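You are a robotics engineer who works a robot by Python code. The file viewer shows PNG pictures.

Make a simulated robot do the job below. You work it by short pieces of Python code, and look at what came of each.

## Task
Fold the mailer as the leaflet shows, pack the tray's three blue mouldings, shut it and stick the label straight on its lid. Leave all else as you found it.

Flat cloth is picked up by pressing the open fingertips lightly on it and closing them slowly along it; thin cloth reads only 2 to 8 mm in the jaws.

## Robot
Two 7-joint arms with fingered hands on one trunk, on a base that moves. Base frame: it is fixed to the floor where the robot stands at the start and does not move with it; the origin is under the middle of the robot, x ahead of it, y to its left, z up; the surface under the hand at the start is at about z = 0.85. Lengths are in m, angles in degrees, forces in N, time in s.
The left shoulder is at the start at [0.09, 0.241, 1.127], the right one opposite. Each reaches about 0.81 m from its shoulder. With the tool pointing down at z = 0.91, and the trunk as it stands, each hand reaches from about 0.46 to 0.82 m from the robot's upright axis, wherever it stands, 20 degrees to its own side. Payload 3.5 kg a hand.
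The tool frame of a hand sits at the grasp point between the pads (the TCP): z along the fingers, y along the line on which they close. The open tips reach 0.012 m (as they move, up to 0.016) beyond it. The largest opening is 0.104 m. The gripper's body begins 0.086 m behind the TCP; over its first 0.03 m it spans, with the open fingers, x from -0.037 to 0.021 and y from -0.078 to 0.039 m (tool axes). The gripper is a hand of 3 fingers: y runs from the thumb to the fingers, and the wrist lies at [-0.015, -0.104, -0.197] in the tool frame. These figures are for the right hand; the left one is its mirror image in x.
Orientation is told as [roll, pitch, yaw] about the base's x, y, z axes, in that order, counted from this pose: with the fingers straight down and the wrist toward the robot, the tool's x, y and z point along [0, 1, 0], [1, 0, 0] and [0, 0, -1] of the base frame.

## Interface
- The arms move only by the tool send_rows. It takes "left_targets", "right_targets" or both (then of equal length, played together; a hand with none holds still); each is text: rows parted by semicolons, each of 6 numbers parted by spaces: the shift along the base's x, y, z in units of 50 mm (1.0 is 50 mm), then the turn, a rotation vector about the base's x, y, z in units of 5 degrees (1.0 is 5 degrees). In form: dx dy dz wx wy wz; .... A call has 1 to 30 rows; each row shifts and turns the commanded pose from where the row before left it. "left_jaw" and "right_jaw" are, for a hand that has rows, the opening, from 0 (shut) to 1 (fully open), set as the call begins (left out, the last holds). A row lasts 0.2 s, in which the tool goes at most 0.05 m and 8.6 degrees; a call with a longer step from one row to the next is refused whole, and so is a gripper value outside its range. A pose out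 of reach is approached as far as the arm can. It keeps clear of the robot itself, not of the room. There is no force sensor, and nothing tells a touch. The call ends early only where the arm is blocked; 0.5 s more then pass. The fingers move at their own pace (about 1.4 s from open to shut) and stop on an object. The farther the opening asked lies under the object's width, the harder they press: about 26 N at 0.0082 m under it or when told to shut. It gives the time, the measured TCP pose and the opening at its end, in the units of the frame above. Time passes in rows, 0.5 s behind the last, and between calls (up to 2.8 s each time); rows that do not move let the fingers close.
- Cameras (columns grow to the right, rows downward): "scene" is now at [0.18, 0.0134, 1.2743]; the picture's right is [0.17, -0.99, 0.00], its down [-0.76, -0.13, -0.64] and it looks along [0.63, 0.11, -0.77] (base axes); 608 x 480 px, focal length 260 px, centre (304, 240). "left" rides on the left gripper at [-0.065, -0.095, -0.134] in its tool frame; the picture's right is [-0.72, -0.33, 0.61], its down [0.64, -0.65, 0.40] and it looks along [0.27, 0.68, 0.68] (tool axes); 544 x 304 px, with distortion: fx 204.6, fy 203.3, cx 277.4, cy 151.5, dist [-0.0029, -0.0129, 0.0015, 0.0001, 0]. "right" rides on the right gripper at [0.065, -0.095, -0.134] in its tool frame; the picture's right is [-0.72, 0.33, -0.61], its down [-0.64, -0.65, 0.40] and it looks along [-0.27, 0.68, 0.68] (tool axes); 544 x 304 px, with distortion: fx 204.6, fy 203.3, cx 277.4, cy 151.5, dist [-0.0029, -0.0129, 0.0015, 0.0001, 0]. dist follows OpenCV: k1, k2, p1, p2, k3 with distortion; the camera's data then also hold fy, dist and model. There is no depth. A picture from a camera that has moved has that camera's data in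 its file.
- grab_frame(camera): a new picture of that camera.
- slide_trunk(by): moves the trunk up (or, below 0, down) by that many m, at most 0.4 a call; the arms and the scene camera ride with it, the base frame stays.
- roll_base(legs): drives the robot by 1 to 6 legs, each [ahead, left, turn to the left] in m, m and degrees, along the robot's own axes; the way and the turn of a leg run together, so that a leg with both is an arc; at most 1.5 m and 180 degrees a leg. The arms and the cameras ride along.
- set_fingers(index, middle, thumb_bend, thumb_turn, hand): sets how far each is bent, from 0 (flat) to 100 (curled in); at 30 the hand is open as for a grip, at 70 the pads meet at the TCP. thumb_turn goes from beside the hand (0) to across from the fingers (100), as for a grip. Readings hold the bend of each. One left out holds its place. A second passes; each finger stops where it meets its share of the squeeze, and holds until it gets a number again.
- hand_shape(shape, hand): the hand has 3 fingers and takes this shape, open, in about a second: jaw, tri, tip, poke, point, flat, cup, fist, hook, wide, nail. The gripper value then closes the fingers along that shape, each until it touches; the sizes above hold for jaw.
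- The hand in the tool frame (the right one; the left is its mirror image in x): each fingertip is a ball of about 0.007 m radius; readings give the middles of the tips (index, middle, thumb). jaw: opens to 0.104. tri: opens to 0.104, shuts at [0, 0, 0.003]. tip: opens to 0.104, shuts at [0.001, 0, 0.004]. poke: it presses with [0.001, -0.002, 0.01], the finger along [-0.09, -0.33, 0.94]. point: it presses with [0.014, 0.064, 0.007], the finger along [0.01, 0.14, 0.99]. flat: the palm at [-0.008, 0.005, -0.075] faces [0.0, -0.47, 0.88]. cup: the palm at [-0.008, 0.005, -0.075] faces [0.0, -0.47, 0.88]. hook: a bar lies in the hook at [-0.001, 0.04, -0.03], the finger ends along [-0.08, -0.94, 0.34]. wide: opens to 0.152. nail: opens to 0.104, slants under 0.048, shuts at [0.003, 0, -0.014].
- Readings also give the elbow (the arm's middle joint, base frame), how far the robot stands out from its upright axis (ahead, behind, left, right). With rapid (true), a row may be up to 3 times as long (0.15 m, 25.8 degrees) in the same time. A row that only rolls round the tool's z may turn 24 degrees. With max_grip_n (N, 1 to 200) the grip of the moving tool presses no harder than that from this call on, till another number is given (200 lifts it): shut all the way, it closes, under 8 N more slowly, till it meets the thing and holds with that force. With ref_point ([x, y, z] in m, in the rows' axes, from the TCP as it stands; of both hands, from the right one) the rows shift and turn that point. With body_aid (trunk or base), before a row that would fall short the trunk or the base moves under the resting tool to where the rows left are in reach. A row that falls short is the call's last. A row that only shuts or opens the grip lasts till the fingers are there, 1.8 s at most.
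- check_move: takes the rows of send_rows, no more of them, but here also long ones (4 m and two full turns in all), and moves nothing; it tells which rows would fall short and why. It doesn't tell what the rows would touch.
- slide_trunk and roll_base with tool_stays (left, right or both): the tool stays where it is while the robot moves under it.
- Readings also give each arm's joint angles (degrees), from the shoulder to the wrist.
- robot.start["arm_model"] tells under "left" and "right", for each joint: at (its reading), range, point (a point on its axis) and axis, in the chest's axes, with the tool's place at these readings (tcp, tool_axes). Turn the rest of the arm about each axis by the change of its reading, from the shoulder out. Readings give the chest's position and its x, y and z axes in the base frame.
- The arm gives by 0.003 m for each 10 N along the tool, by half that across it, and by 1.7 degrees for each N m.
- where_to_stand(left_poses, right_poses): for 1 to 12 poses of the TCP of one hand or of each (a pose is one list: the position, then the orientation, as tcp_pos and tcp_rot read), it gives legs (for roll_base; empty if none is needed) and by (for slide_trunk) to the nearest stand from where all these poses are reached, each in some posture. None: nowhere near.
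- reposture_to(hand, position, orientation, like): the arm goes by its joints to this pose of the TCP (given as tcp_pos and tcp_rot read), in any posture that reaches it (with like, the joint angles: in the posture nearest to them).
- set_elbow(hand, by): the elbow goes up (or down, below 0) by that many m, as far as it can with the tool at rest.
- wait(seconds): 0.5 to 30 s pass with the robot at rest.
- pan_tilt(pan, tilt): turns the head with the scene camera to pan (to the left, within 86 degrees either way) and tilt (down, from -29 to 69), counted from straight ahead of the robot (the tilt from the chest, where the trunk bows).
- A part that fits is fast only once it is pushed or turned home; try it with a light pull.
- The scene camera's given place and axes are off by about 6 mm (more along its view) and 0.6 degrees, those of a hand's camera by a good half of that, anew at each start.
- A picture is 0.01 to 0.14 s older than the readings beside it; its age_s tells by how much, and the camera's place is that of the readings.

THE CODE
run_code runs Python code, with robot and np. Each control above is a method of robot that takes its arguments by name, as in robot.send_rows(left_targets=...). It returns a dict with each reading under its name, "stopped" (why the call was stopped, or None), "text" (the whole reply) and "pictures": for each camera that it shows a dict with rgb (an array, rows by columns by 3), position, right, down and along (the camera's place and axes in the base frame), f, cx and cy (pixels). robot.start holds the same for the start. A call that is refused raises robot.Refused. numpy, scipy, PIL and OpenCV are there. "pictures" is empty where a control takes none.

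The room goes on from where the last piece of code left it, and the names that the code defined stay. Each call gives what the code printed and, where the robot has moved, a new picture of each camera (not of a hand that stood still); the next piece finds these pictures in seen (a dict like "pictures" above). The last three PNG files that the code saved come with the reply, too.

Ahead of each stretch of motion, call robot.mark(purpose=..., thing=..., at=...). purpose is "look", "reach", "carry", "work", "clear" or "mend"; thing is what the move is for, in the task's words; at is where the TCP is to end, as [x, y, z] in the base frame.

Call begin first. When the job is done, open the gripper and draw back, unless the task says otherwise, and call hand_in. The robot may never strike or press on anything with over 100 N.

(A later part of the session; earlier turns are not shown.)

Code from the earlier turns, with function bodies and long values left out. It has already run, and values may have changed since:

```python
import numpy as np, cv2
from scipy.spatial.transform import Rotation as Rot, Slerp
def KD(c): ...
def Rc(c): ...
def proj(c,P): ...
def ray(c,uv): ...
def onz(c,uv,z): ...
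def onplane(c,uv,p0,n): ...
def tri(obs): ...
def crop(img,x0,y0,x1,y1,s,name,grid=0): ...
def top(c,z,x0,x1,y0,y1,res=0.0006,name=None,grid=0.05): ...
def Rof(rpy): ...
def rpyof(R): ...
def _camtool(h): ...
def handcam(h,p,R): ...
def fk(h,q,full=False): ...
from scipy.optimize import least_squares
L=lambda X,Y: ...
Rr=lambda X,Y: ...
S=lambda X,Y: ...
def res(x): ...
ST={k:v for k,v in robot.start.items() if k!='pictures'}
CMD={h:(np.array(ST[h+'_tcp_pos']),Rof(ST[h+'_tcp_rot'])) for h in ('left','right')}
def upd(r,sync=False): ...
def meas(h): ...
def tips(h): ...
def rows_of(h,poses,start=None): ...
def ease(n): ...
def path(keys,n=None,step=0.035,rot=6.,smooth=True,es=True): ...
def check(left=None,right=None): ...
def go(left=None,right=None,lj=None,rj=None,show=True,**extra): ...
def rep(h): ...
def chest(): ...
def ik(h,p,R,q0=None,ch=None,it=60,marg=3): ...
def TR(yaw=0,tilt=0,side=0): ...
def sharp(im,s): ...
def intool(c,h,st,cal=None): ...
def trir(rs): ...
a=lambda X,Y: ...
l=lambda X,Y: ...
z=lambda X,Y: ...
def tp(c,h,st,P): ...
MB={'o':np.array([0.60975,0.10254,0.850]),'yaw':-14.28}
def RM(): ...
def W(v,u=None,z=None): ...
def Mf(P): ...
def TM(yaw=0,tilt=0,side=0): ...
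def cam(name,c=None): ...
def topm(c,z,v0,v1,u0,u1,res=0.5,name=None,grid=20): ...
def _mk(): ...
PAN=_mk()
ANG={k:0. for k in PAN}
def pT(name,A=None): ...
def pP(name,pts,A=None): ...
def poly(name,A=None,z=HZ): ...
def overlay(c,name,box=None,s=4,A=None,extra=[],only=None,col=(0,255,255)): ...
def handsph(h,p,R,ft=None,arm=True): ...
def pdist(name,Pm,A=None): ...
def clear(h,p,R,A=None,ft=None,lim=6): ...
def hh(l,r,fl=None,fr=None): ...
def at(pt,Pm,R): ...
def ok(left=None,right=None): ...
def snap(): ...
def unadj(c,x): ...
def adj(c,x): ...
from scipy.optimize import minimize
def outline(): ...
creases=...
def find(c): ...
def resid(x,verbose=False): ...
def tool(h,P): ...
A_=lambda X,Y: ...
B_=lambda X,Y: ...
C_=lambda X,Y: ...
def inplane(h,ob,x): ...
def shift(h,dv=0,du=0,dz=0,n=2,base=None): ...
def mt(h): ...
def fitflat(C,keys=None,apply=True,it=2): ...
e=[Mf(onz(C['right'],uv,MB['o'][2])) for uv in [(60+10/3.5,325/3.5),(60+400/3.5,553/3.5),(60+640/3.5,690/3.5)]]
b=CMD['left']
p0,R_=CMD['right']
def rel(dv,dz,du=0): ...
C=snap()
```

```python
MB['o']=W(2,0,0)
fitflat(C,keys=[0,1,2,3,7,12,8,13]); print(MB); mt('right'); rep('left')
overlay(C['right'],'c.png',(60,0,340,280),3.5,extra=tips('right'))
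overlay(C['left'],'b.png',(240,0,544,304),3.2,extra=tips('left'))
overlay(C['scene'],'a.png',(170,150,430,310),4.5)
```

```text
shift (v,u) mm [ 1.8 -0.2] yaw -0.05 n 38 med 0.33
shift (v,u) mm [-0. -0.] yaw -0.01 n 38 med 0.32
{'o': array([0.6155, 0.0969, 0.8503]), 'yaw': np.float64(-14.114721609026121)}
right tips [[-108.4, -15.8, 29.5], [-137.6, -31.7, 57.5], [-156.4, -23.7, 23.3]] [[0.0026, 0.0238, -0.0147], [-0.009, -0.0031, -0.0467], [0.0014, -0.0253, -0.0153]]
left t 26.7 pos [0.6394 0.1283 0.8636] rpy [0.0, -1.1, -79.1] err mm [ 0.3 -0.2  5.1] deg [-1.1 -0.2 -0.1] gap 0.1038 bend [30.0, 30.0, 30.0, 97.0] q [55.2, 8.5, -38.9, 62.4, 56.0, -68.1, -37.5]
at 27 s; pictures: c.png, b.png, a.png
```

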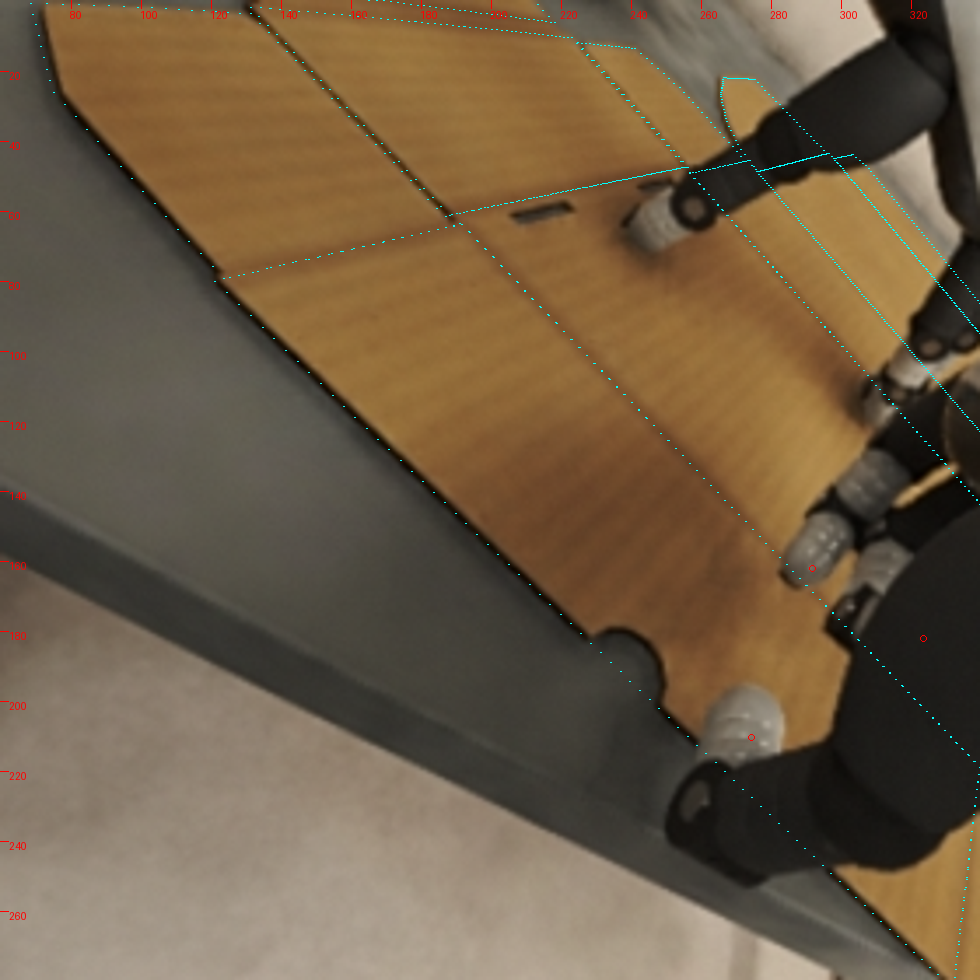

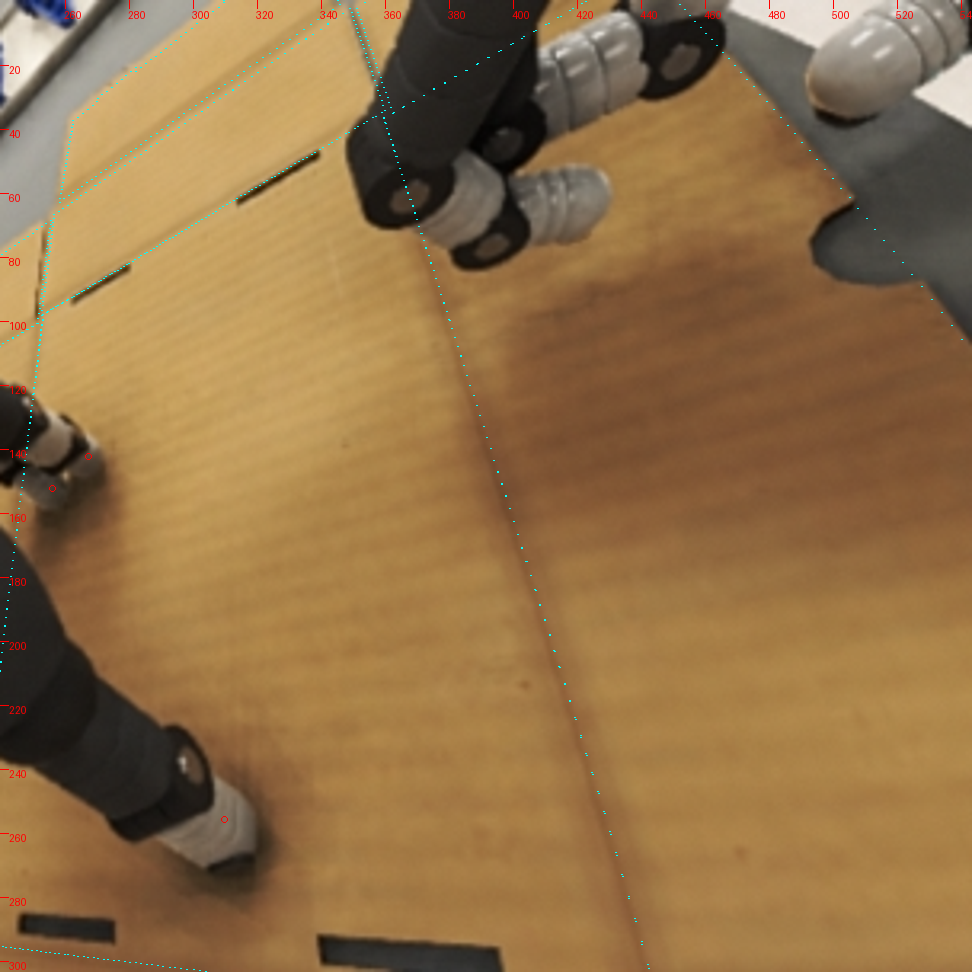

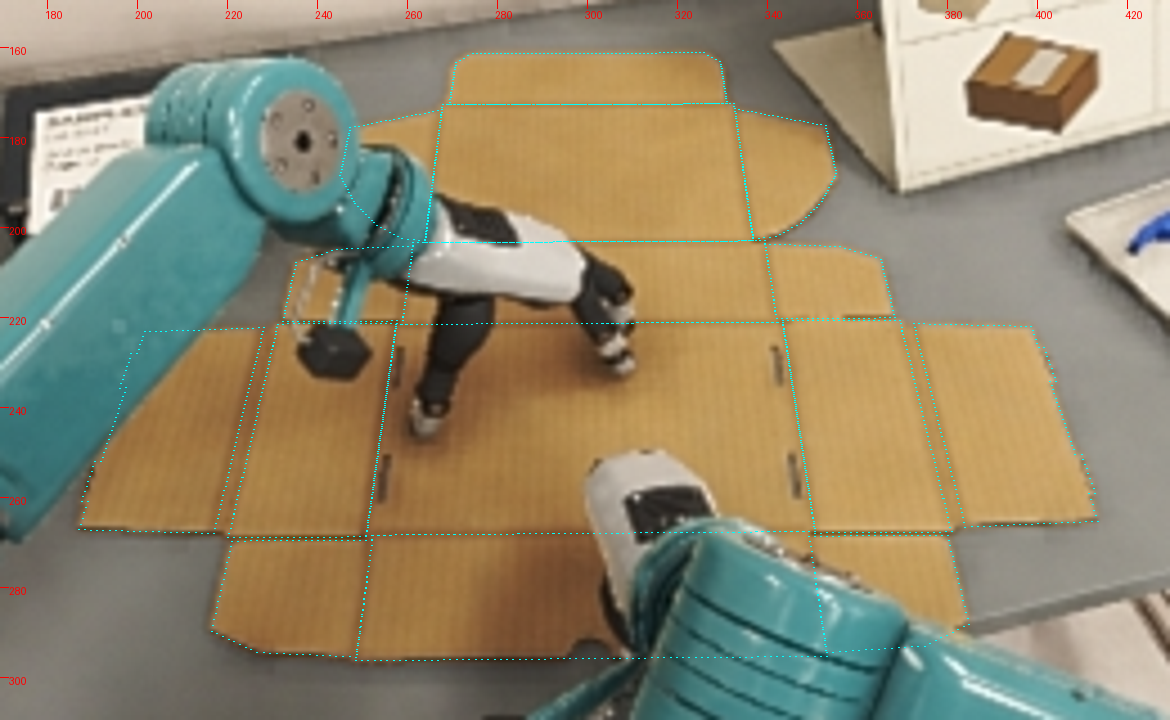

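```python
def carry_keys(h,o1,yaw1,dz=0,n=8,base=None):
    p,R=base or CMD[h]; out=[]
    for t in ease(n):
        Rz=Rot.from_euler('z',t*(yaw1-MB['yaw']),degrees=True).as_matrix(); o=MB['o']+t*(np.r_[o1,MB['o'][2]]-MB['o'])
        out.append((o+Rz@(p-MB['o'])+[0,0,dz/1000],Rz@R))
    return out
CMD['right']=meas('right')
o1=np.array([0.558,0.088])
pL=[(CMD['left'][0]+[0,0,0.0015],CMD['left'][1])]+carry_keys('left',o1,0,1.5,9)
TJ=np.array([0,-0.032,0.003])
Rr_=TR(12,38); pre=(np.array([0.388,0.025,0.842])-Rr_@TJ,Rr_)
pR=path([CMD['right'],(pre[0]+[0.015,0.025,0.022],TR(6,24)),pre],n=10)
print(check(pL,pR)); print(ik('right',*pre)); print(ik('left',*pL[-1])[:3],hh(pL[-1],pre))
```

```text
every row is in reach
left fingertips at the last pose, as now bent (base frame): [[0.592, 0.07, 0.856], [0.607, 0.077, 0.855], [0.547, 0.18, 0.858]]
right fingertips at the last pose, as now bent (base frame): [[0.422, 0.034, 0.89], [0.383, 0.015, 0.898], [0.384, 0.026, 0.86]]
(array([ 18.1068,  53.7717, -68.2051, 127.653 , -49.2385, -42.5189,  88.0475]), np.float64(2.2371408481418116e-06), np.float64(0.0006596247539021061), array([[ 0.0763,  0.0562,  1.2204],
       [ 0.059 , -0.0085,  1.2204],
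       [ 0.0506, -0.0818,  1.168 ],
       [ 0.0492, -0.2414,  1.0269],
       [ 0.1083, -0.1807,  0.9871],
       [ 0.2146, -0.0273,  0.9552],
       [ 0.2666, -0.0162,  0.941 ]]))
(array([ 43.7967,  12.2017, -42.6016,  88.0231,  38.2525, -70.9608,  -6.67  ]), np.float64(7.946883262079981e-05), np.float64(0.005839968703256527)) (131, 'cam', 'index')
at 27 s; pictures: scene
```

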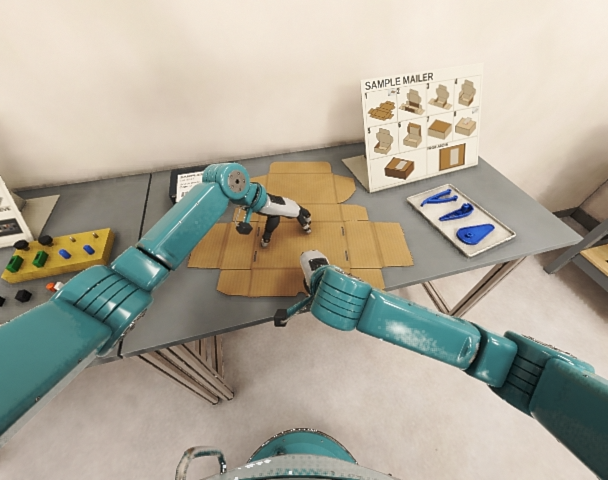

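```python
robot.mark(purpose='carry',thing='mailer blank to the table edge',at=pL[-1][0].tolist())
go(pL,pR)
robot.mark(purpose='reach',thing='mailer front wall',at=pre[0].tolist())
upd(robot.hand_shape(shape='jaw',hand='right'))
MB['o'][:2]=o1; MB['yaw']=0
C=snap(); fitflat(C,it=3); print(MB); mt('left'); mt('right')
overlay(C['scene'],'a.png',(170,150,450,350),4.2)
overlay(C['left'],'b.png',(200,0,544,304),3,extra=tips('left'))
```

```text
left t 29.2 pos [0.5753 0.1251 0.8639] rpy [0.0, -0.9, -64.5] err mm [2.2 0.7 3.9] deg [-0.8 -0.4  0.4] gap 0.0989 bend [30.0, 29.0, 34.0, 97.0] q [43.1, 11.9, -41.1, 88.8, 37.7, -71.2, -7.1]
right t 29.2 pos [0.4131 0.0305 0.8624] rpy [0.0, -38.2, 12.1] err mm [ 2.2  0.6 -1.7] deg [ 0.  -0.2  0.1] gap 0.0346 bend [69.0, 93.0, 48.0, 100.0] q [17.4, 53.0, -67.2, 127.1, -49.3, -41.9, 87.6]
shift (v,u) mm [10.6 -1.7] yaw 5.44 n 4 med 0.17
shift (v,u) mm [4.8 1.9] yaw -0.46 n 5 med 0.23
shift (v,u) mm [ 2.1 -1.1] yaw 0.11 n 7 med 0.1
{'o': array([0.5754, 0.0877, 0.8503]), 'yaw': np.float64(5.097612595898191)}
left tips [[17.1, -20.3, 9.9], [33.0, -15.4, 9.8], [-18.6, 92.0, 10.1]] [[-0.0059, 0.0578, 0.0031], [0.0107, 0.0588, 0.0032], [-0.0004, -0.0598, 0.0012]]
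right tips [[-120.1, -30.7, 46.4], [-121.4, -48.1, 41.6], [-210.2, -47.0, -25.1]] [[0.0061, 0.0585, 0.0024], [-0.011, 0.0529, 0.004], [0.0009, -0.0575, 0.002]]
at 30 s; pictures: scene, right, left, a.png, b.png
```

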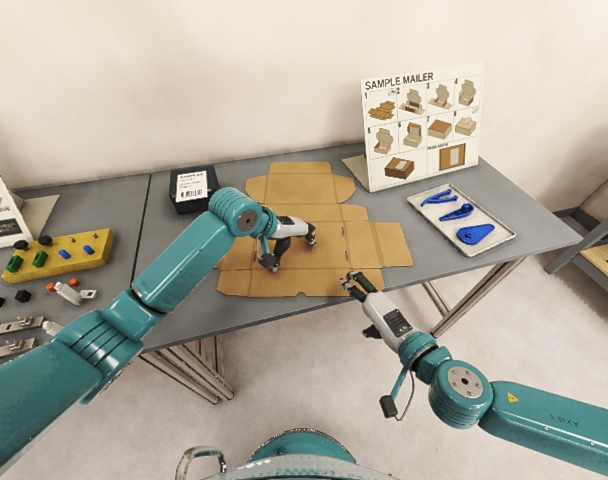

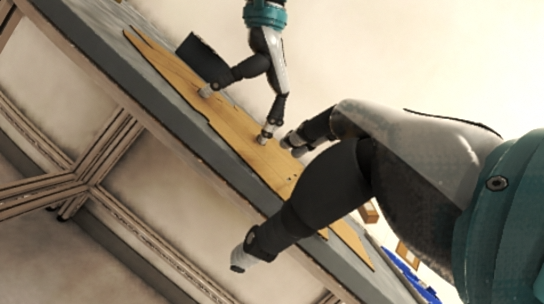

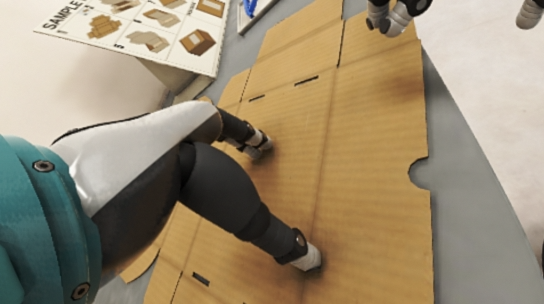

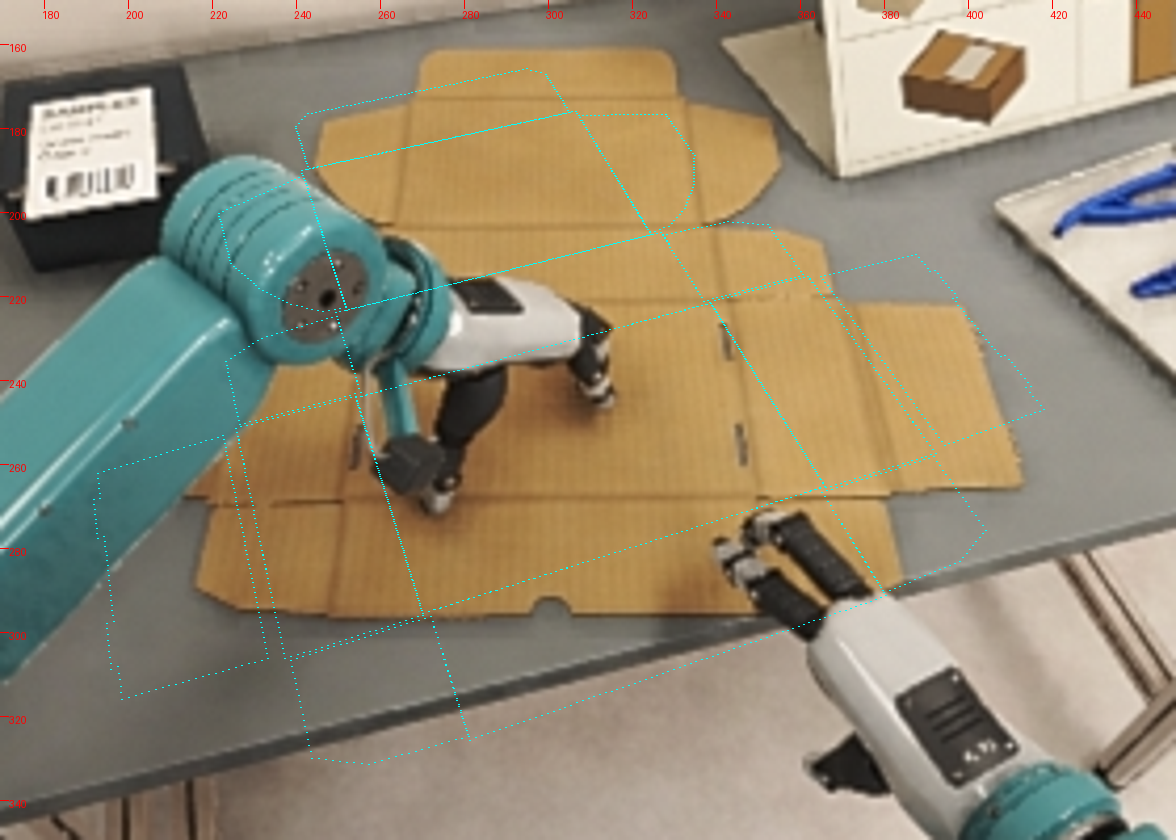

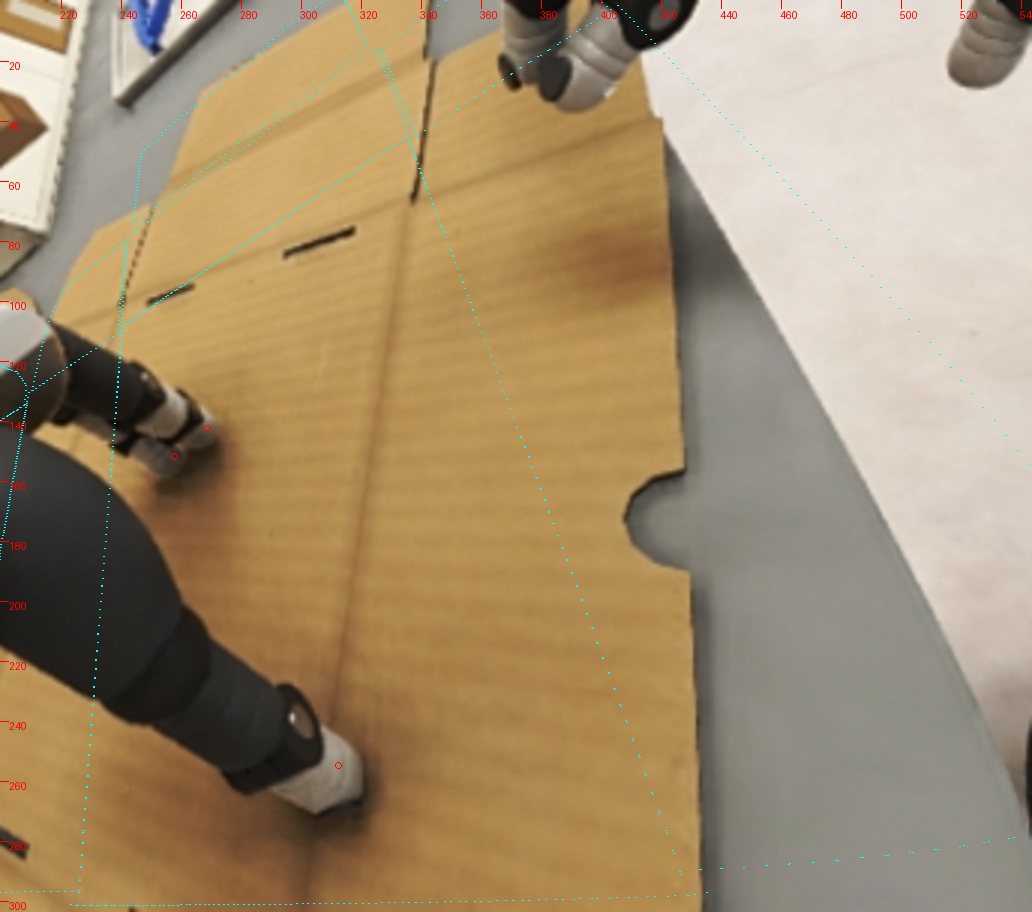

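```python
MB['o']=np.array([0.6155,0.0969,0.8503]); MB['yaw']=-14.11
fitflat(C,it=2); print(MB); mt('left'); mt('right')
overlay(C['right'],'a.png',(110,20,310,220),5.5,only=['F','eFL','base'])
overlay(C['left'],'b.png',(200,0,544,304),3,extra=tips('left'))
crop(C['right']['rgb'],180,70,300,190,9,'c.png',20)
```

```text
shift (v,u) mm [-0.1 -0.1] yaw 0.18 n 42 med 0.23
shift (v,u) mm [ 0.  -0.1] yaw -0.06 n 42 med 0.26
{'o': array([0.6154, 0.0968, 0.8503]), 'yaw': np.float64(-13.994509541045023)}
left tips [[-13.8, -32.1, 9.9], [-0.4, -22.3, 9.8], [-84.2, 62.3, 10.2]] [[-0.0059, 0.0578, 0.0031], [0.0107, 0.0588, 0.0032], [-0.0004, -0.0598, 0.0012]]
right tips [[-140.1, -86.9, 46.4], [-135.6, -103.7, 41.7], [-219.9, -131.7, -25.0]] [[0.0061, 0.0585, 0.0024], [-0.011, 0.0529, 0.004], [0.0009, -0.0575, 0.002]]
at 30 s; pictures: a.png, b.png, c.png
```

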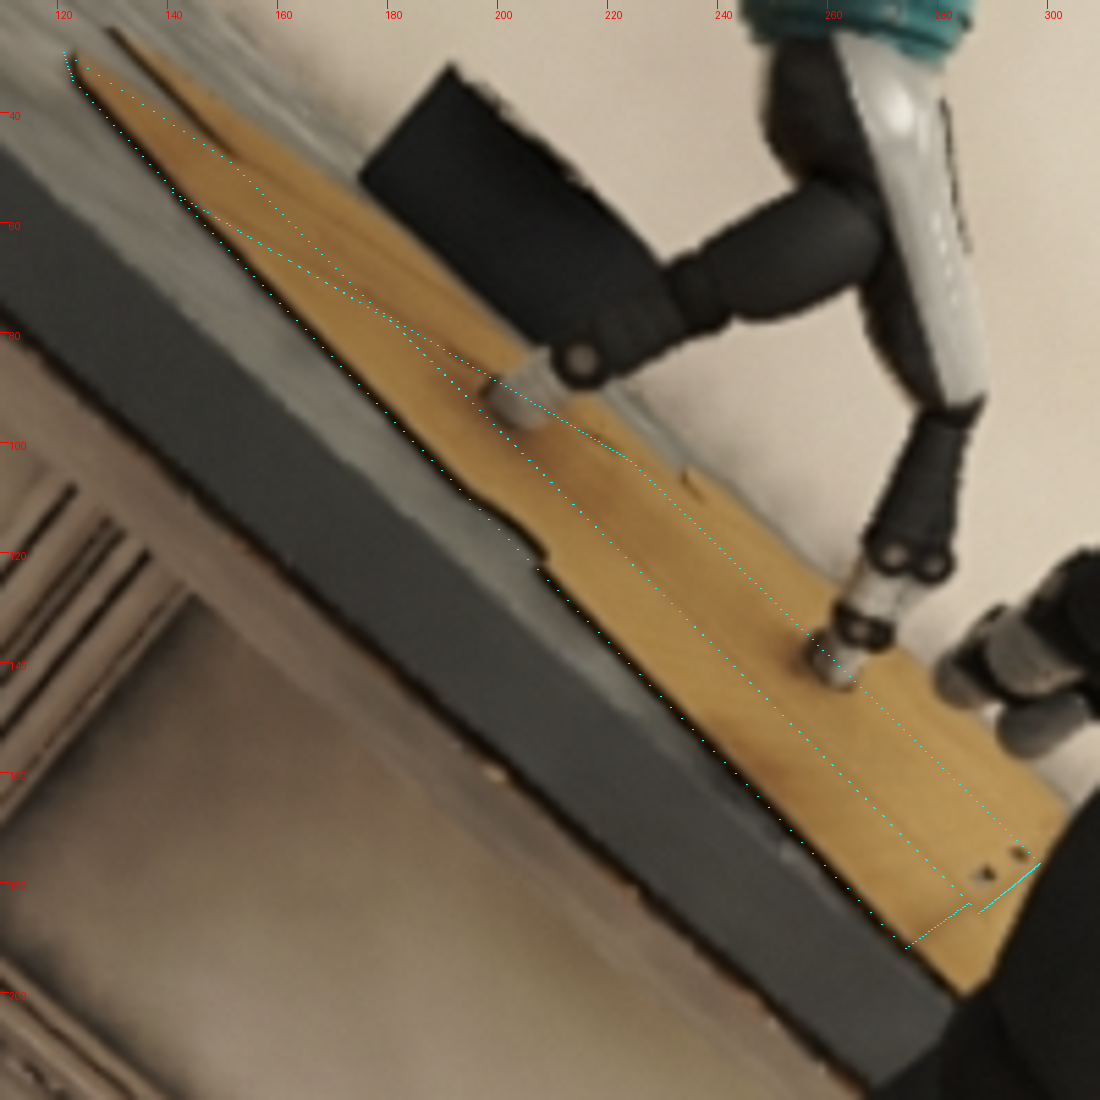

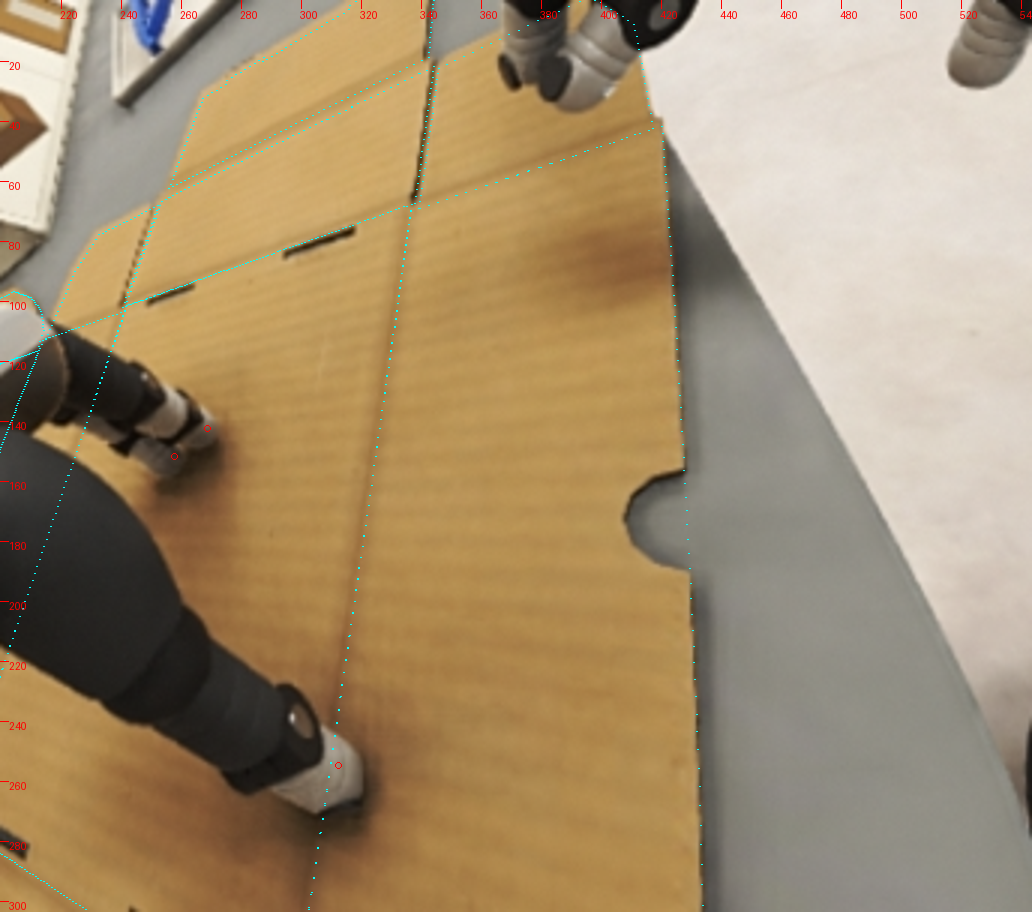

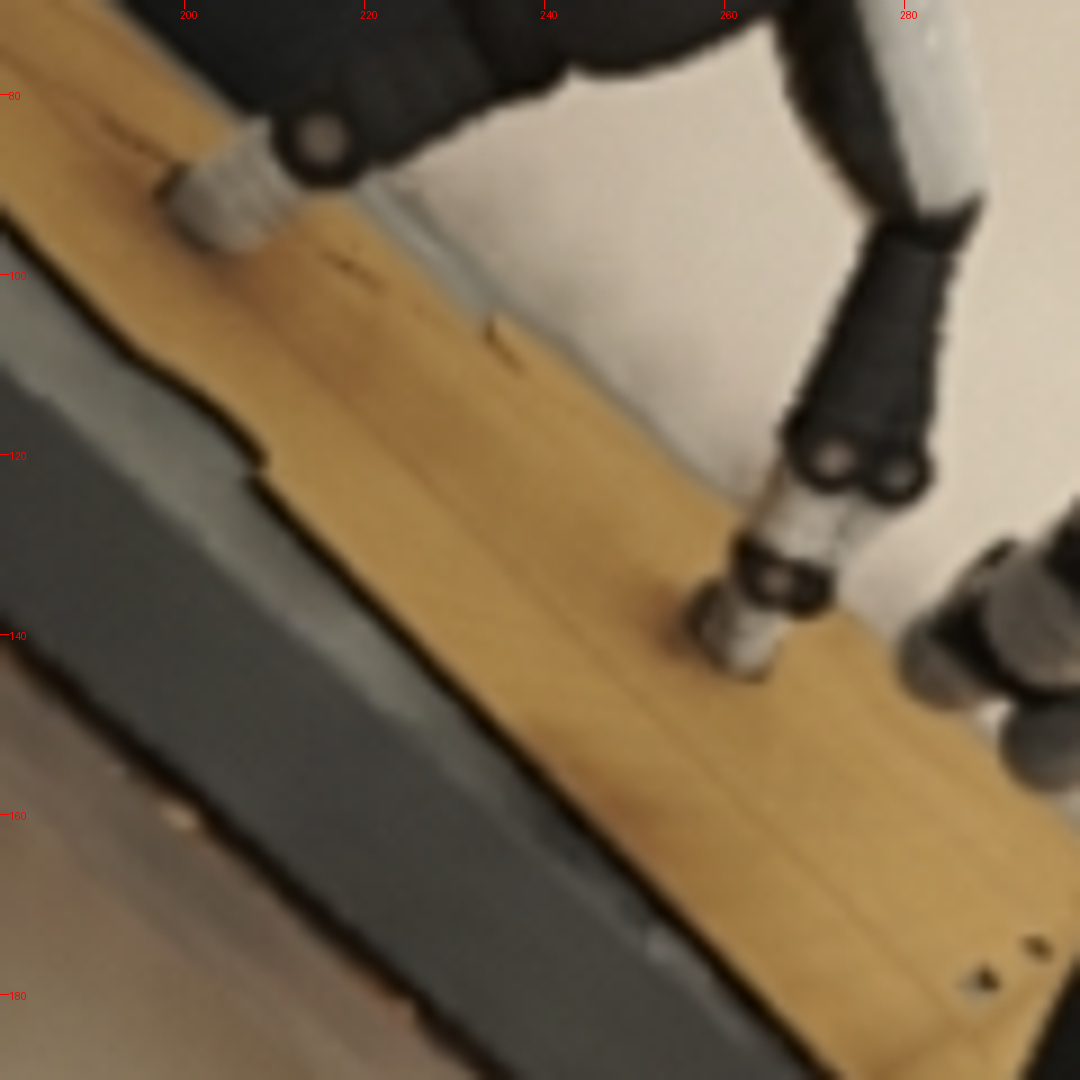

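```python
from matplotlib.path import Path as MP
```

```text
Traceback (most recent call last):
  File "code29", line 2, in <module>
    from matplotlib.path import Path as MP
ModuleNotFoundError: No module named 'matplotlib'
at 30 s; pictures: none, as the robot has not moved
```

```python
G=np.array([(v,u) for v in np.arange(-147,367,8.) for u in np.arange(-268,270,8.) if any(cv2.pointPolygonTest(np.array(PAN[k][3],np.float32),(v,u),False)>=0 for k in PAN)])
print('area m2',len(G)*64e-6,'centroid',G.mean(0))
def simpush(cp,pts,o,yaw,n=12):
    o=np.array(o[:2])*1000; yaw=np.radians(yaw); cp=np.array(cp,float); out=[]
    r2=lambda a:np.array([[np.cos(a),-np.sin(a)],[np.sin(a),np.cos(a)]])
    for tgt in pts:
        a=o+r2(yaw)@cp; d=(np.array(tgt)*1000-a)/n
        for i in range(n):
            dl=r2(-yaw)@d; rel=G-cp; per=np.c_[-rel[:,1],rel[:,0]]
            w=minimize(lambda w:np.linalg.norm(dl+w[0]/200*per,axis=1).mean(),[0.],method='Nelder-Mead').x[0]/200
            vv=dl+w*per; f=(vv/np.linalg.norm(vv,axis=1)[:,None]).mean(0)
            a=a+d; yaw+=w; o=a-r2(yaw)@cp
        out.append((np.round(o),round(np.degrees(yaw),1),'force dir',round(np.degrees(np.arctan2(-f[1],-f[0]))),'wing',np.round(o+r2(yaw)@[274,171]),'side',np.round(o+r2(yaw)@[-72,-273])))
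    return out
a=W(146,152,0); print(a)
for dy in (-0.02,0,0.02,0.04):
    print(dy,simpush((146,152),[a[:2]+[-0.05,dy/2],a[:2]+[-0.10,dy]],MB['o'],MB['yaw']))
print(onz(C['left'],(200+665/3,135/3),0.8503),onz(C['left'],(200+1030/3,830/3),0.8503))
sc=C['scene']; print([onz(sc,(170+X/4.2-.5,150+Y/4.2-.5),0.8503) for X,Y in [(35,272),(835,178),(722,40),(995,208)]])
```

```text
area m2 0.19455999999999998 centroid [77.1632  0.    ]
[0.7938 0.209  0.8503]
-0.02 [(array([580.,  66.]), np.float64(-7.1), 'force dir', 39, 'wing', array([873., 202.]), 'side', array([ 475., -196.])), (array([549.,  36.]), np.float64(0.4), 'force dir', 32, 'wing', array([822., 209.]), 'side', array([ 479., -237.]))]
0 [(array([582.,  74.]), np.float64(-6.5), 'force dir', 27, 'wing', array([873., 213.]), 'side', array([ 479., -189.])), (array([551.,  54.]), np.float64(1.3), 'force dir', 18, 'wing', array([821., 231.]), 'side', array([ 486., -221.]))]
0.02 [(array([583.,  83.]), np.float64(-5.9), 'force dir', 13, 'wing', array([873., 225.]), 'side', array([ 483., -181.])), (array([554.,  71.]), np.float64(2.2), 'force dir', 1, 'wing', array([821., 253.]), 'side', array([ 493., -204.]))]
0.04 [(array([584.,  91.]), np.float64(-5.4), 'force dir', -5, 'wing', array([873., 236.]), 'side', array([ 487., -174.])), (array([557.,  89.]), np.float64(3.3), 'force dir', -22, 'wing', array([820., 275.]), 'side', array([ 500., -188.]))]
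[0.442  0.025  0.8503] [0.4408 0.1904 0.8503]
[array([0.8057, 0.4047, 0.8503]), array([ 0.7611, -0.1552,  0.8503]), array([ 0.9507, -0.1371,  0.8503]), array([ 0.7017, -0.2521,  0.8503])]
at 30 s; pictures: none, as the robot has not moved
```

```python
TI=np.array([-0.0059,0.058,0.003])
RL=TR(-10,-4)
p1=at(TI,(162,152,26),RL); p2=at(TI,(162,152,7.5),RL)
st=meas('left')
pL=path([CMD['left'],(st[0]+[0.008,0.004,0.022],st[1]),((st[0]+p1[0])/2+[0,0,0.022],TR(-35,-2)),p1],rot=7)+path([p1,p2],n=3)
if ok(pL):
    robot.mark(purpose='mend',thing='mailer blank, hook behind the rear ear',at=p2[0].tolist())
    go(pL); mt('left')
    C=snap(); overlay(C['left'],'b.png',(200,60,360,200),7,extra=tips('left'))
```

```text
left t 33.1 pos [0.7531 0.2217 0.8668] rpy [-0.3, 3.9, -9.8] err mm [-0.5  0.7  2. ] deg [-0.3 -0.   0.2] gap 0.0986 bend [30.0, 30.0, 34.0, 97.0] q [59.6, 6.7, -34.0, 52.5, 15.3, -68.0, 29.1]
left tips [[161.2, 152.8, 9.5], [161.0, 170.3, 8.4], [44.4, 149.6, 18.7]] [[-0.0059, 0.0578, 0.0031], [0.0116, 0.059, 0.004], [-0.0005, -0.0593, 0.0018]]
at 33 s; pictures: scene, left, b.png
```

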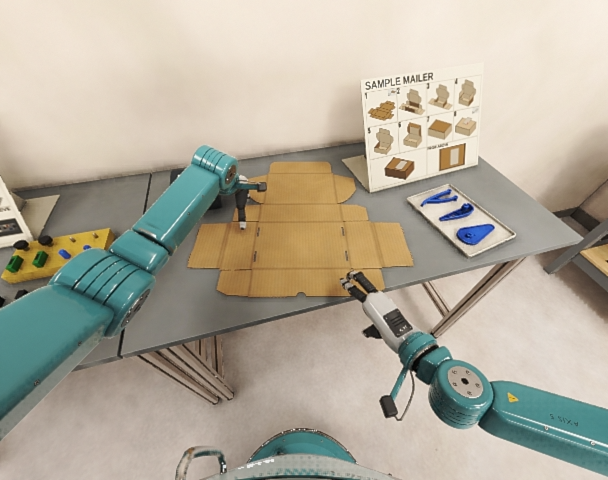

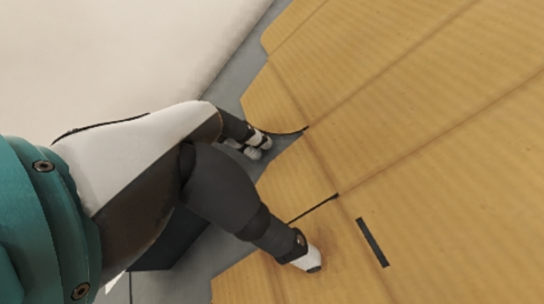

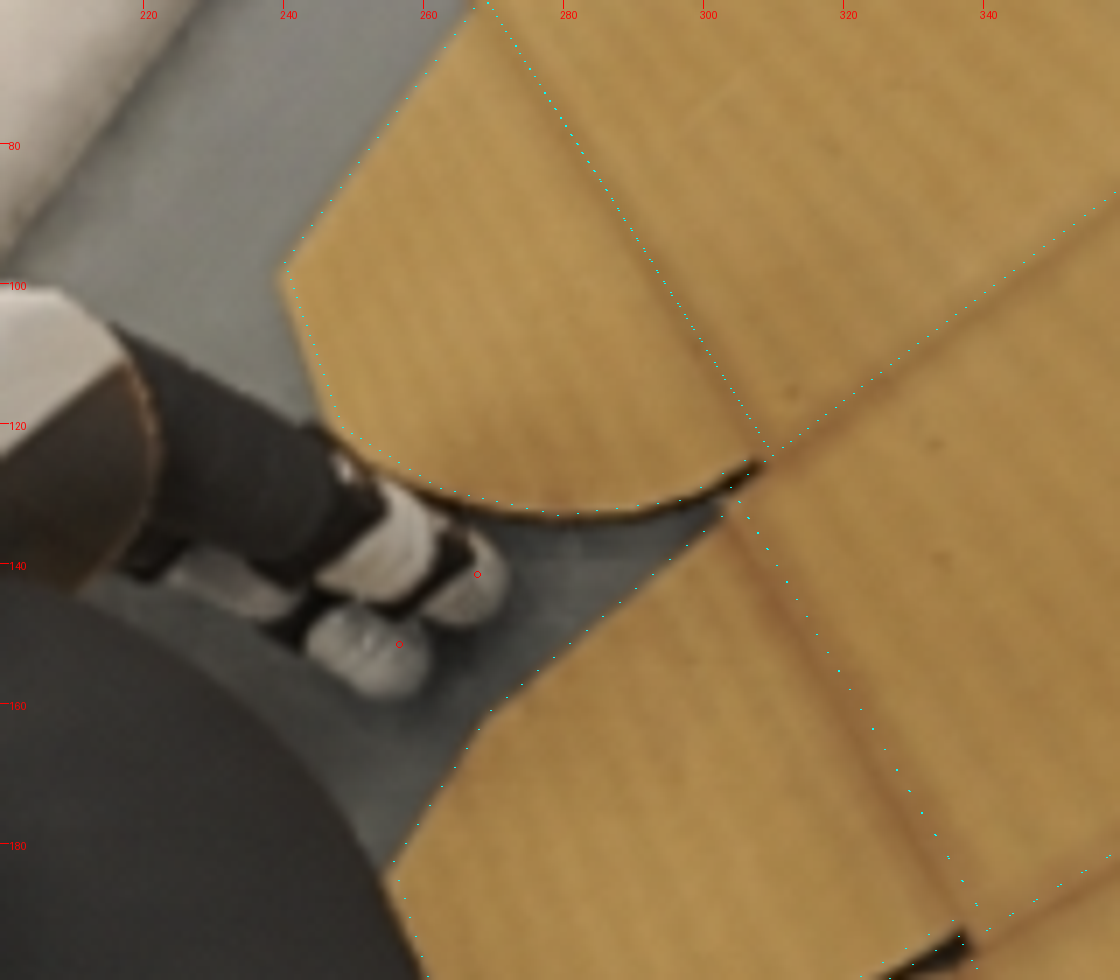

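```python
b=CMD['left']; b1=(b[0]+RM()@[-0.006,0,-0.0028],b[1])
end=(b1[0]+RM()@[-0.004,0,0]+[-0.095,0.022,0],TR(-4,-4))
end=(end[0]+b1[1]@TI-end[1]@TI,end[1])
pL=path([b,b1],n=2)+path([b1,end],n=10)
if ok(pL):
    robot.mark(purpose='carry',thing='mailer blank to the table edge',at=end[0].tolist())
    go(pL); 
    MB['o'][:2]=[0.556,0.074]; MB['yaw']=1.5
    C=snap(); mt('left')
    overlay(C['scene'],'a.png',(170,150,450,350),4.2)
```

```text
left t 36.0 pos [0.6479 0.2399 0.865 ] rpy [-0.3, 2.6, -4.1] err mm [0.4 0.4 3. ] deg [-0.4 -1.4 -0.1] gap 0.0951 bend [33.0, 30.0, 34.0, 97.0] q [41.1, 14.9, -35.7, 91.7, 7.7, -86.9, 44.8]
left tips [[154.0, 151.4, 9.9], [155.8, 169.2, 8.0], [36.1, 168.8, 16.0]] [[-0.0063, 0.0588, 0.0022], [0.0116, 0.059, 0.004], [-0.0005, -0.0603, 0.0014]]
at 37 s; pictures: scene, left, a.png
```

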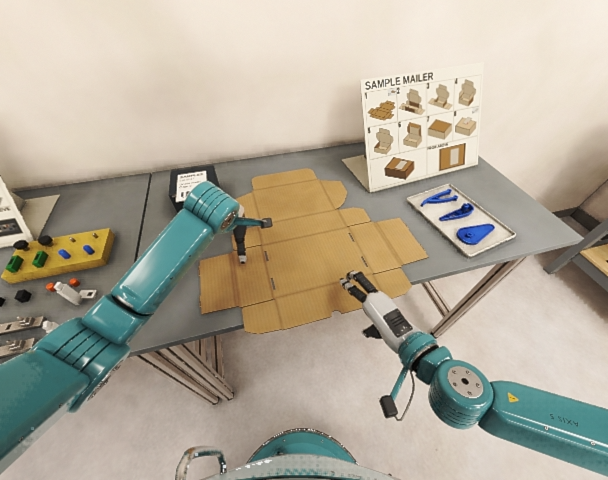

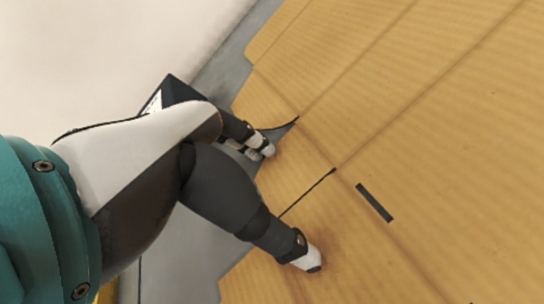

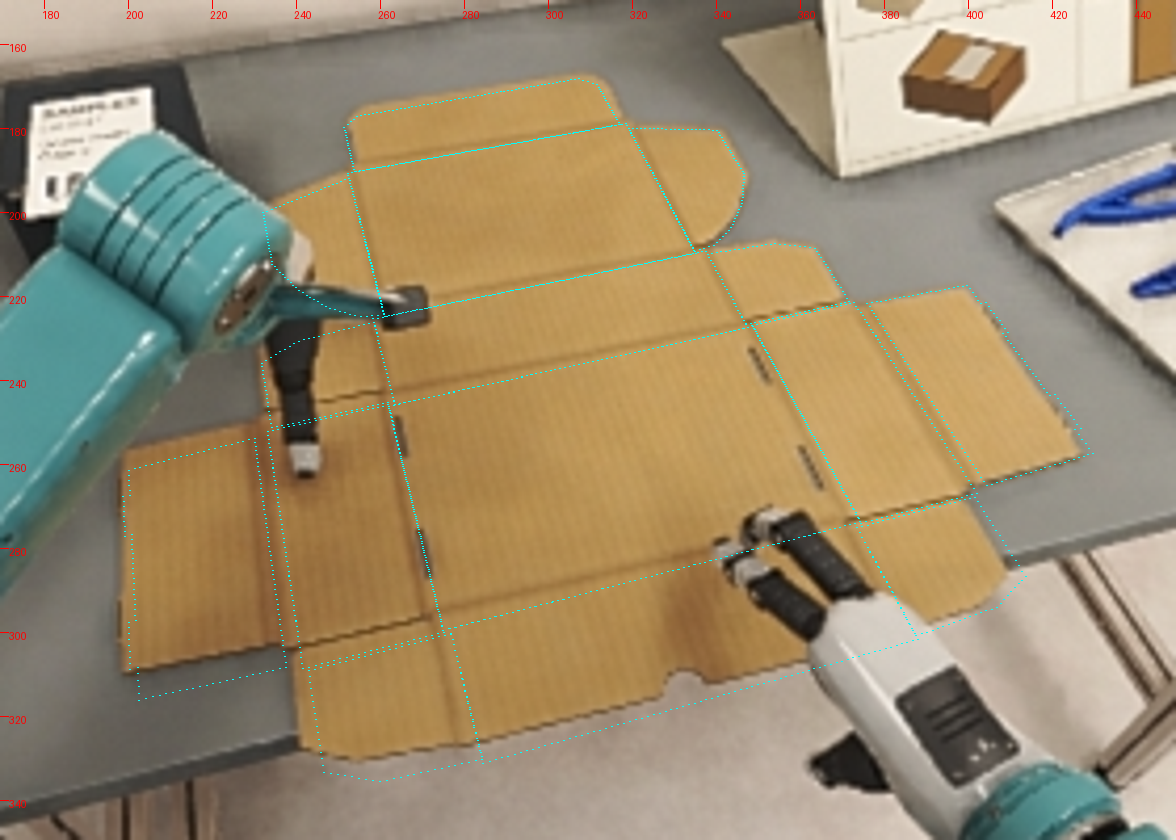

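```python
MB['o'][:2]=[0.563,0.075]; MB['yaw']=0.3
fitflat(C,it=3); print(MB); mt('left'); mt('right')
overlay(C['scene'],'a.png',(170,150,450,350),4.2)
TJ=np.array([0,-0.033,0.003]); FJ=[[0.006,0.031,0.004],[-0.011,0.031,0.004],[0,-0.033,0.003]]
def fpose(th,r=60,off=9.5,u=-55,tilt=None):
    t=np.radians(th); v=-77-r*np.cos(t)-off*np.sin(t); z=1.5+r*np.sin(t)-off*np.cos(t)
    tl=np.interp(th,[0,30,90,120],[38,36,12,8]) if tilt is None else tilt
    return at(TJ,(v,u,z),TM(10,tl))
Lp=(W(22,40,11),TM(-65,0))
for th in (0,20,45,70,90,110):
    A=dict(ANG,F=th); P=fpose(th); print(th,clear('right',*P,A,FJ,lim=4),hh(Lp,P,None,FJ),clear('left',*Lp,A,lim=15),ik('right',*P)[1:3])
```

```text
shift (v,u) mm [-0.8  3.5] yaw -0.23 n 59 med 0.26
shift (v,u) mm [-0.   0.2] yaw -0.03 n 59 med 0.2
shift (v,u) mm [ 0. -0.] yaw -0.0 n 59 med 0.18
{'o': array([0.5622, 0.0786, 0.8503]), 'yaw': np.float64(0.032266722344125254)}
left tips [[143.8, 150.7, 9.9], [145.2, 168.5, 8.0], [25.6, 165.0, 16.0]] [[-0.0063, 0.0588, 0.0022], [0.0116, 0.059, 0.004], [-0.0005, -0.0603, 0.0014]]
right tips [[-104.6, -32.9, 43.1], [-98.9, -48.8, 45.0], [-193.9, -57.8, -26.2]] [[0.0058, 0.0557, 0.0047], [-0.0109, 0.0587, 0.0045], [0.0, -0.0599, 0.0019]]
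0 {'F': ('thumb', -7.6), 'table': ('thumbtip', -15.5)} (111, 'index', 'index') {'base': ('middletip', -3.0), 'B': ('middletip', 13.0), 'table': ('middletip', 0.0)} (np.float64(9.63674588532454e-06), np.float64(0.00420466607685139))
20 {'F': ('thumb', -2.7)} (107, 'index', 'index') {'base': ('middletip', -3.0), 'B': ('middletip', 13.0), 'table': ('middletip', 0.0)} (np.float64(5.070423208586893e-05), np.float64(0.004785000105392378))
45 {'F': ('thumbtip', 0.5)} (90, 'index', 'index') {'base': ('middletip', -3.0), 'B': ('middletip', 13.0), 'table': ('middletip', 0.0)} (np.float64(0.00011919713633034673), np.float64(0.015739695331323054))
70 {'F': ('thumbtip', 0.5)} (66, 'index', 'index') {'base': ('middletip', -3.0), 'B': ('middletip', 13.0), 'table': ('middletip', 0.0)} (np.float64(5.960691206466094e-06), np.float64(0.0013354161649565884))
90 {'F': ('thumbtip', 0.5)} (45, 'index', 'index') {'base': ('middletip', -3.0), 'B': ('middletip', 13.0), 'table': ('middletip', 0.0)} (np.float64(3.0493869673714293e-06), np.float64(0.0002845411457730032))
110 {'F': ('thumbtip', 0.5)} (30, 'index', 'index') {'base': ('middletip', -3.0), 'B': ('middletip', 13.0), 'table': ('middletip', 0.0)} (np.float64(4.5288977135601975e-05), np.float64(0.0066781743033006))
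at 37 s; pictures: a.png
```

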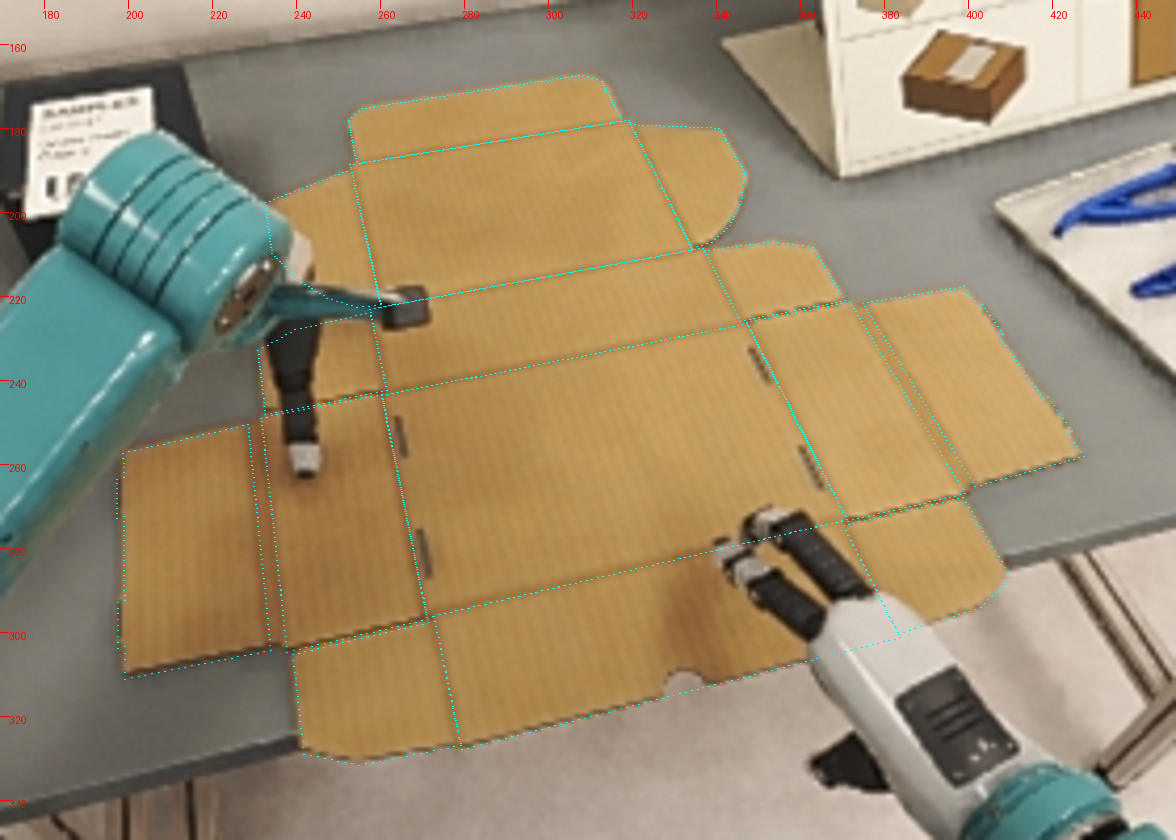

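```python
st=CMD['left']; Lp=(W(22,40,8.5),TM(-65,0))
pL=path([st,(st[0]+[0.002,0,0.02],st[1]),(W(45,90,45),TM(-40,0)),(W(22,42,28),TM(-65,0))],rot=7.5)+path([(W(22,42,28),TM(-65,0)),Lp],n=3)
CMD['right']=meas('right')
r0=at(TJ,(-166,-55,-19),TM(10,38)); r1=at(TJ,(-138,-55,-18),TM(10,38))
pR=path([CMD['right'],r0],n=len(pL)-3)+path([r0,r1],n=3)
arc=[fpose(t) for t in (0,8,18,28,38,48,58,68,78,88,97,104,108)]
if ok(pL,pR):
    robot.mark(purpose='reach',thing='mailer front wall',at=r1[0].tolist())
    go(pL,pR,rj=0.5); mt('left'); mt('right')
    if ok(None,arc):
        robot.mark(purpose='work',thing='mailer front wall',at=arc[-1][0].tolist())
        go(right=arc); mt('right')
        C=snap(); ANG['F']=108
        overlay(C['scene'],'a.png',(170,150,450,350),4.2); overlay(C['left'],'b.png',(200,0,544,304),3,extra=tips('right'))
```

```text
Traceback (most recent call last):
  File "code34", line 10, in <module>
    go(pL,pR,rj=0.5); mt('left'); mt('right')
    ~~^^^^^^^^^^^^^^
Refused: row 4 steps farther than a row can; nothing moved
at 39 s; pictures: scene
```

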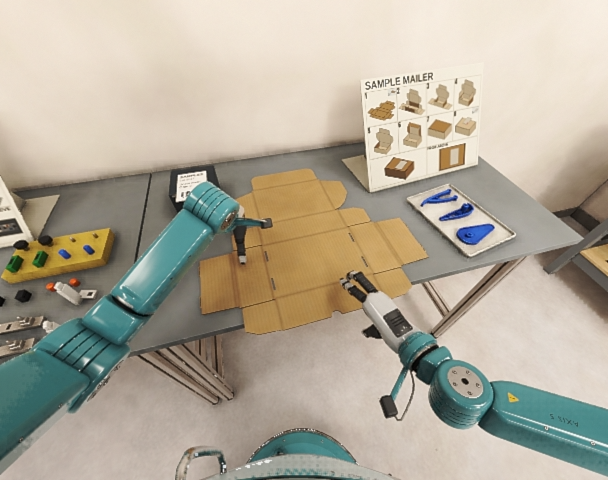

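```python
pL=path([st,(st[0]+[0.002,0,0.02],st[1]),(W(45,90,45),TM(-40,0)),(W(22,42,28),TM(-65,0))],rot=6.3)+path([(W(22,42,28),TM(-65,0)),Lp],n=3)
pR=path([CMD['right'],r0],n=len(pL)-3)+path([r0,r1],n=3)
if ok(pL,pR):
    robot.mark(purpose='reach',thing='mailer front wall',at=r1[0].tolist())
    go(pL,pR,rj=0.5); mt('left'); mt('right')
    if ok(None,arc):
        robot.mark(purpose='work',thing='mailer front wall',at=arc[-1][0].tolist())
        go(right=arc); mt('right')
        C=snap(); ANG['F']=108
        overlay(C['scene'],'a.png',(170,150,450,350),4.2); overlay(C['left'],'b.png',(200,0,544,304),3,extra=tips('right'))
```

```text
left t 44.8 pos [0.5831 0.1187 0.8628] rpy [0.2, -1.1, -64.8] err mm [-1.1  0.   4. ] deg [-0.9 -0.6  0.2] gap 0.0974 bend [31.0, 30.0, 34.0, 97.0] q [46.5, 12.8, -44.9, 85.2, 40.6, -67.8, -6.3]
right t 44.8 pos [0.4475 0.0274 0.8571] rpy [-0.5, -37.9, 10.4] err mm [-0.5 -0.4  2.1] deg [-0.4  0.   0.1] gap 0.0533 bend [50.0, 50.0, 48.0, 100.0] q [22.3, 48.7, -67.6, 121.8, -44.6, -42.4, 85.5]
left tips [[39.8, -14.5, 10.4], [56.5, -9.3, 10.7], [-5.2, 94.4, 9.9]] [[-0.0061, 0.0574, 0.0032], [0.0112, 0.0597, 0.003], [-0.0005, -0.0603, 0.0014]]
right tips [[-87.8, -40.7, 23.1], [-85.0, -56.8, 24.2], [-140.1, -56.2, -17.0]] [[0.0055, 0.0324, 0.0045], [-0.0108, 0.033, 0.0037], [-0.0003, -0.035, 0.0029]]
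right t 48.3 pos [0.5244 0.0285 0.922 ] rpy [0.0, -9.4, 10.3] err mm [-1.9 -0.7  1.7] deg [-0.   0.2  0.3] gap 0.0506 bend [50.0, 50.0, 50.0, 100.0] q [60.1, 38.9, -70.7, 116.0, 28.3, -65.3, 51.0]
right tips [[-6.6, -38.9, 72.6], [-3.3, -54.8, 73.4], [-69.6, -53.9, 63.6]] [[0.0055, 0.0324, 0.0045], [-0.0108, 0.033, 0.0037], [0.0019, -0.0328, 0.0028]]
at 49 s; pictures: scene, right, left, a.png, b.png
```

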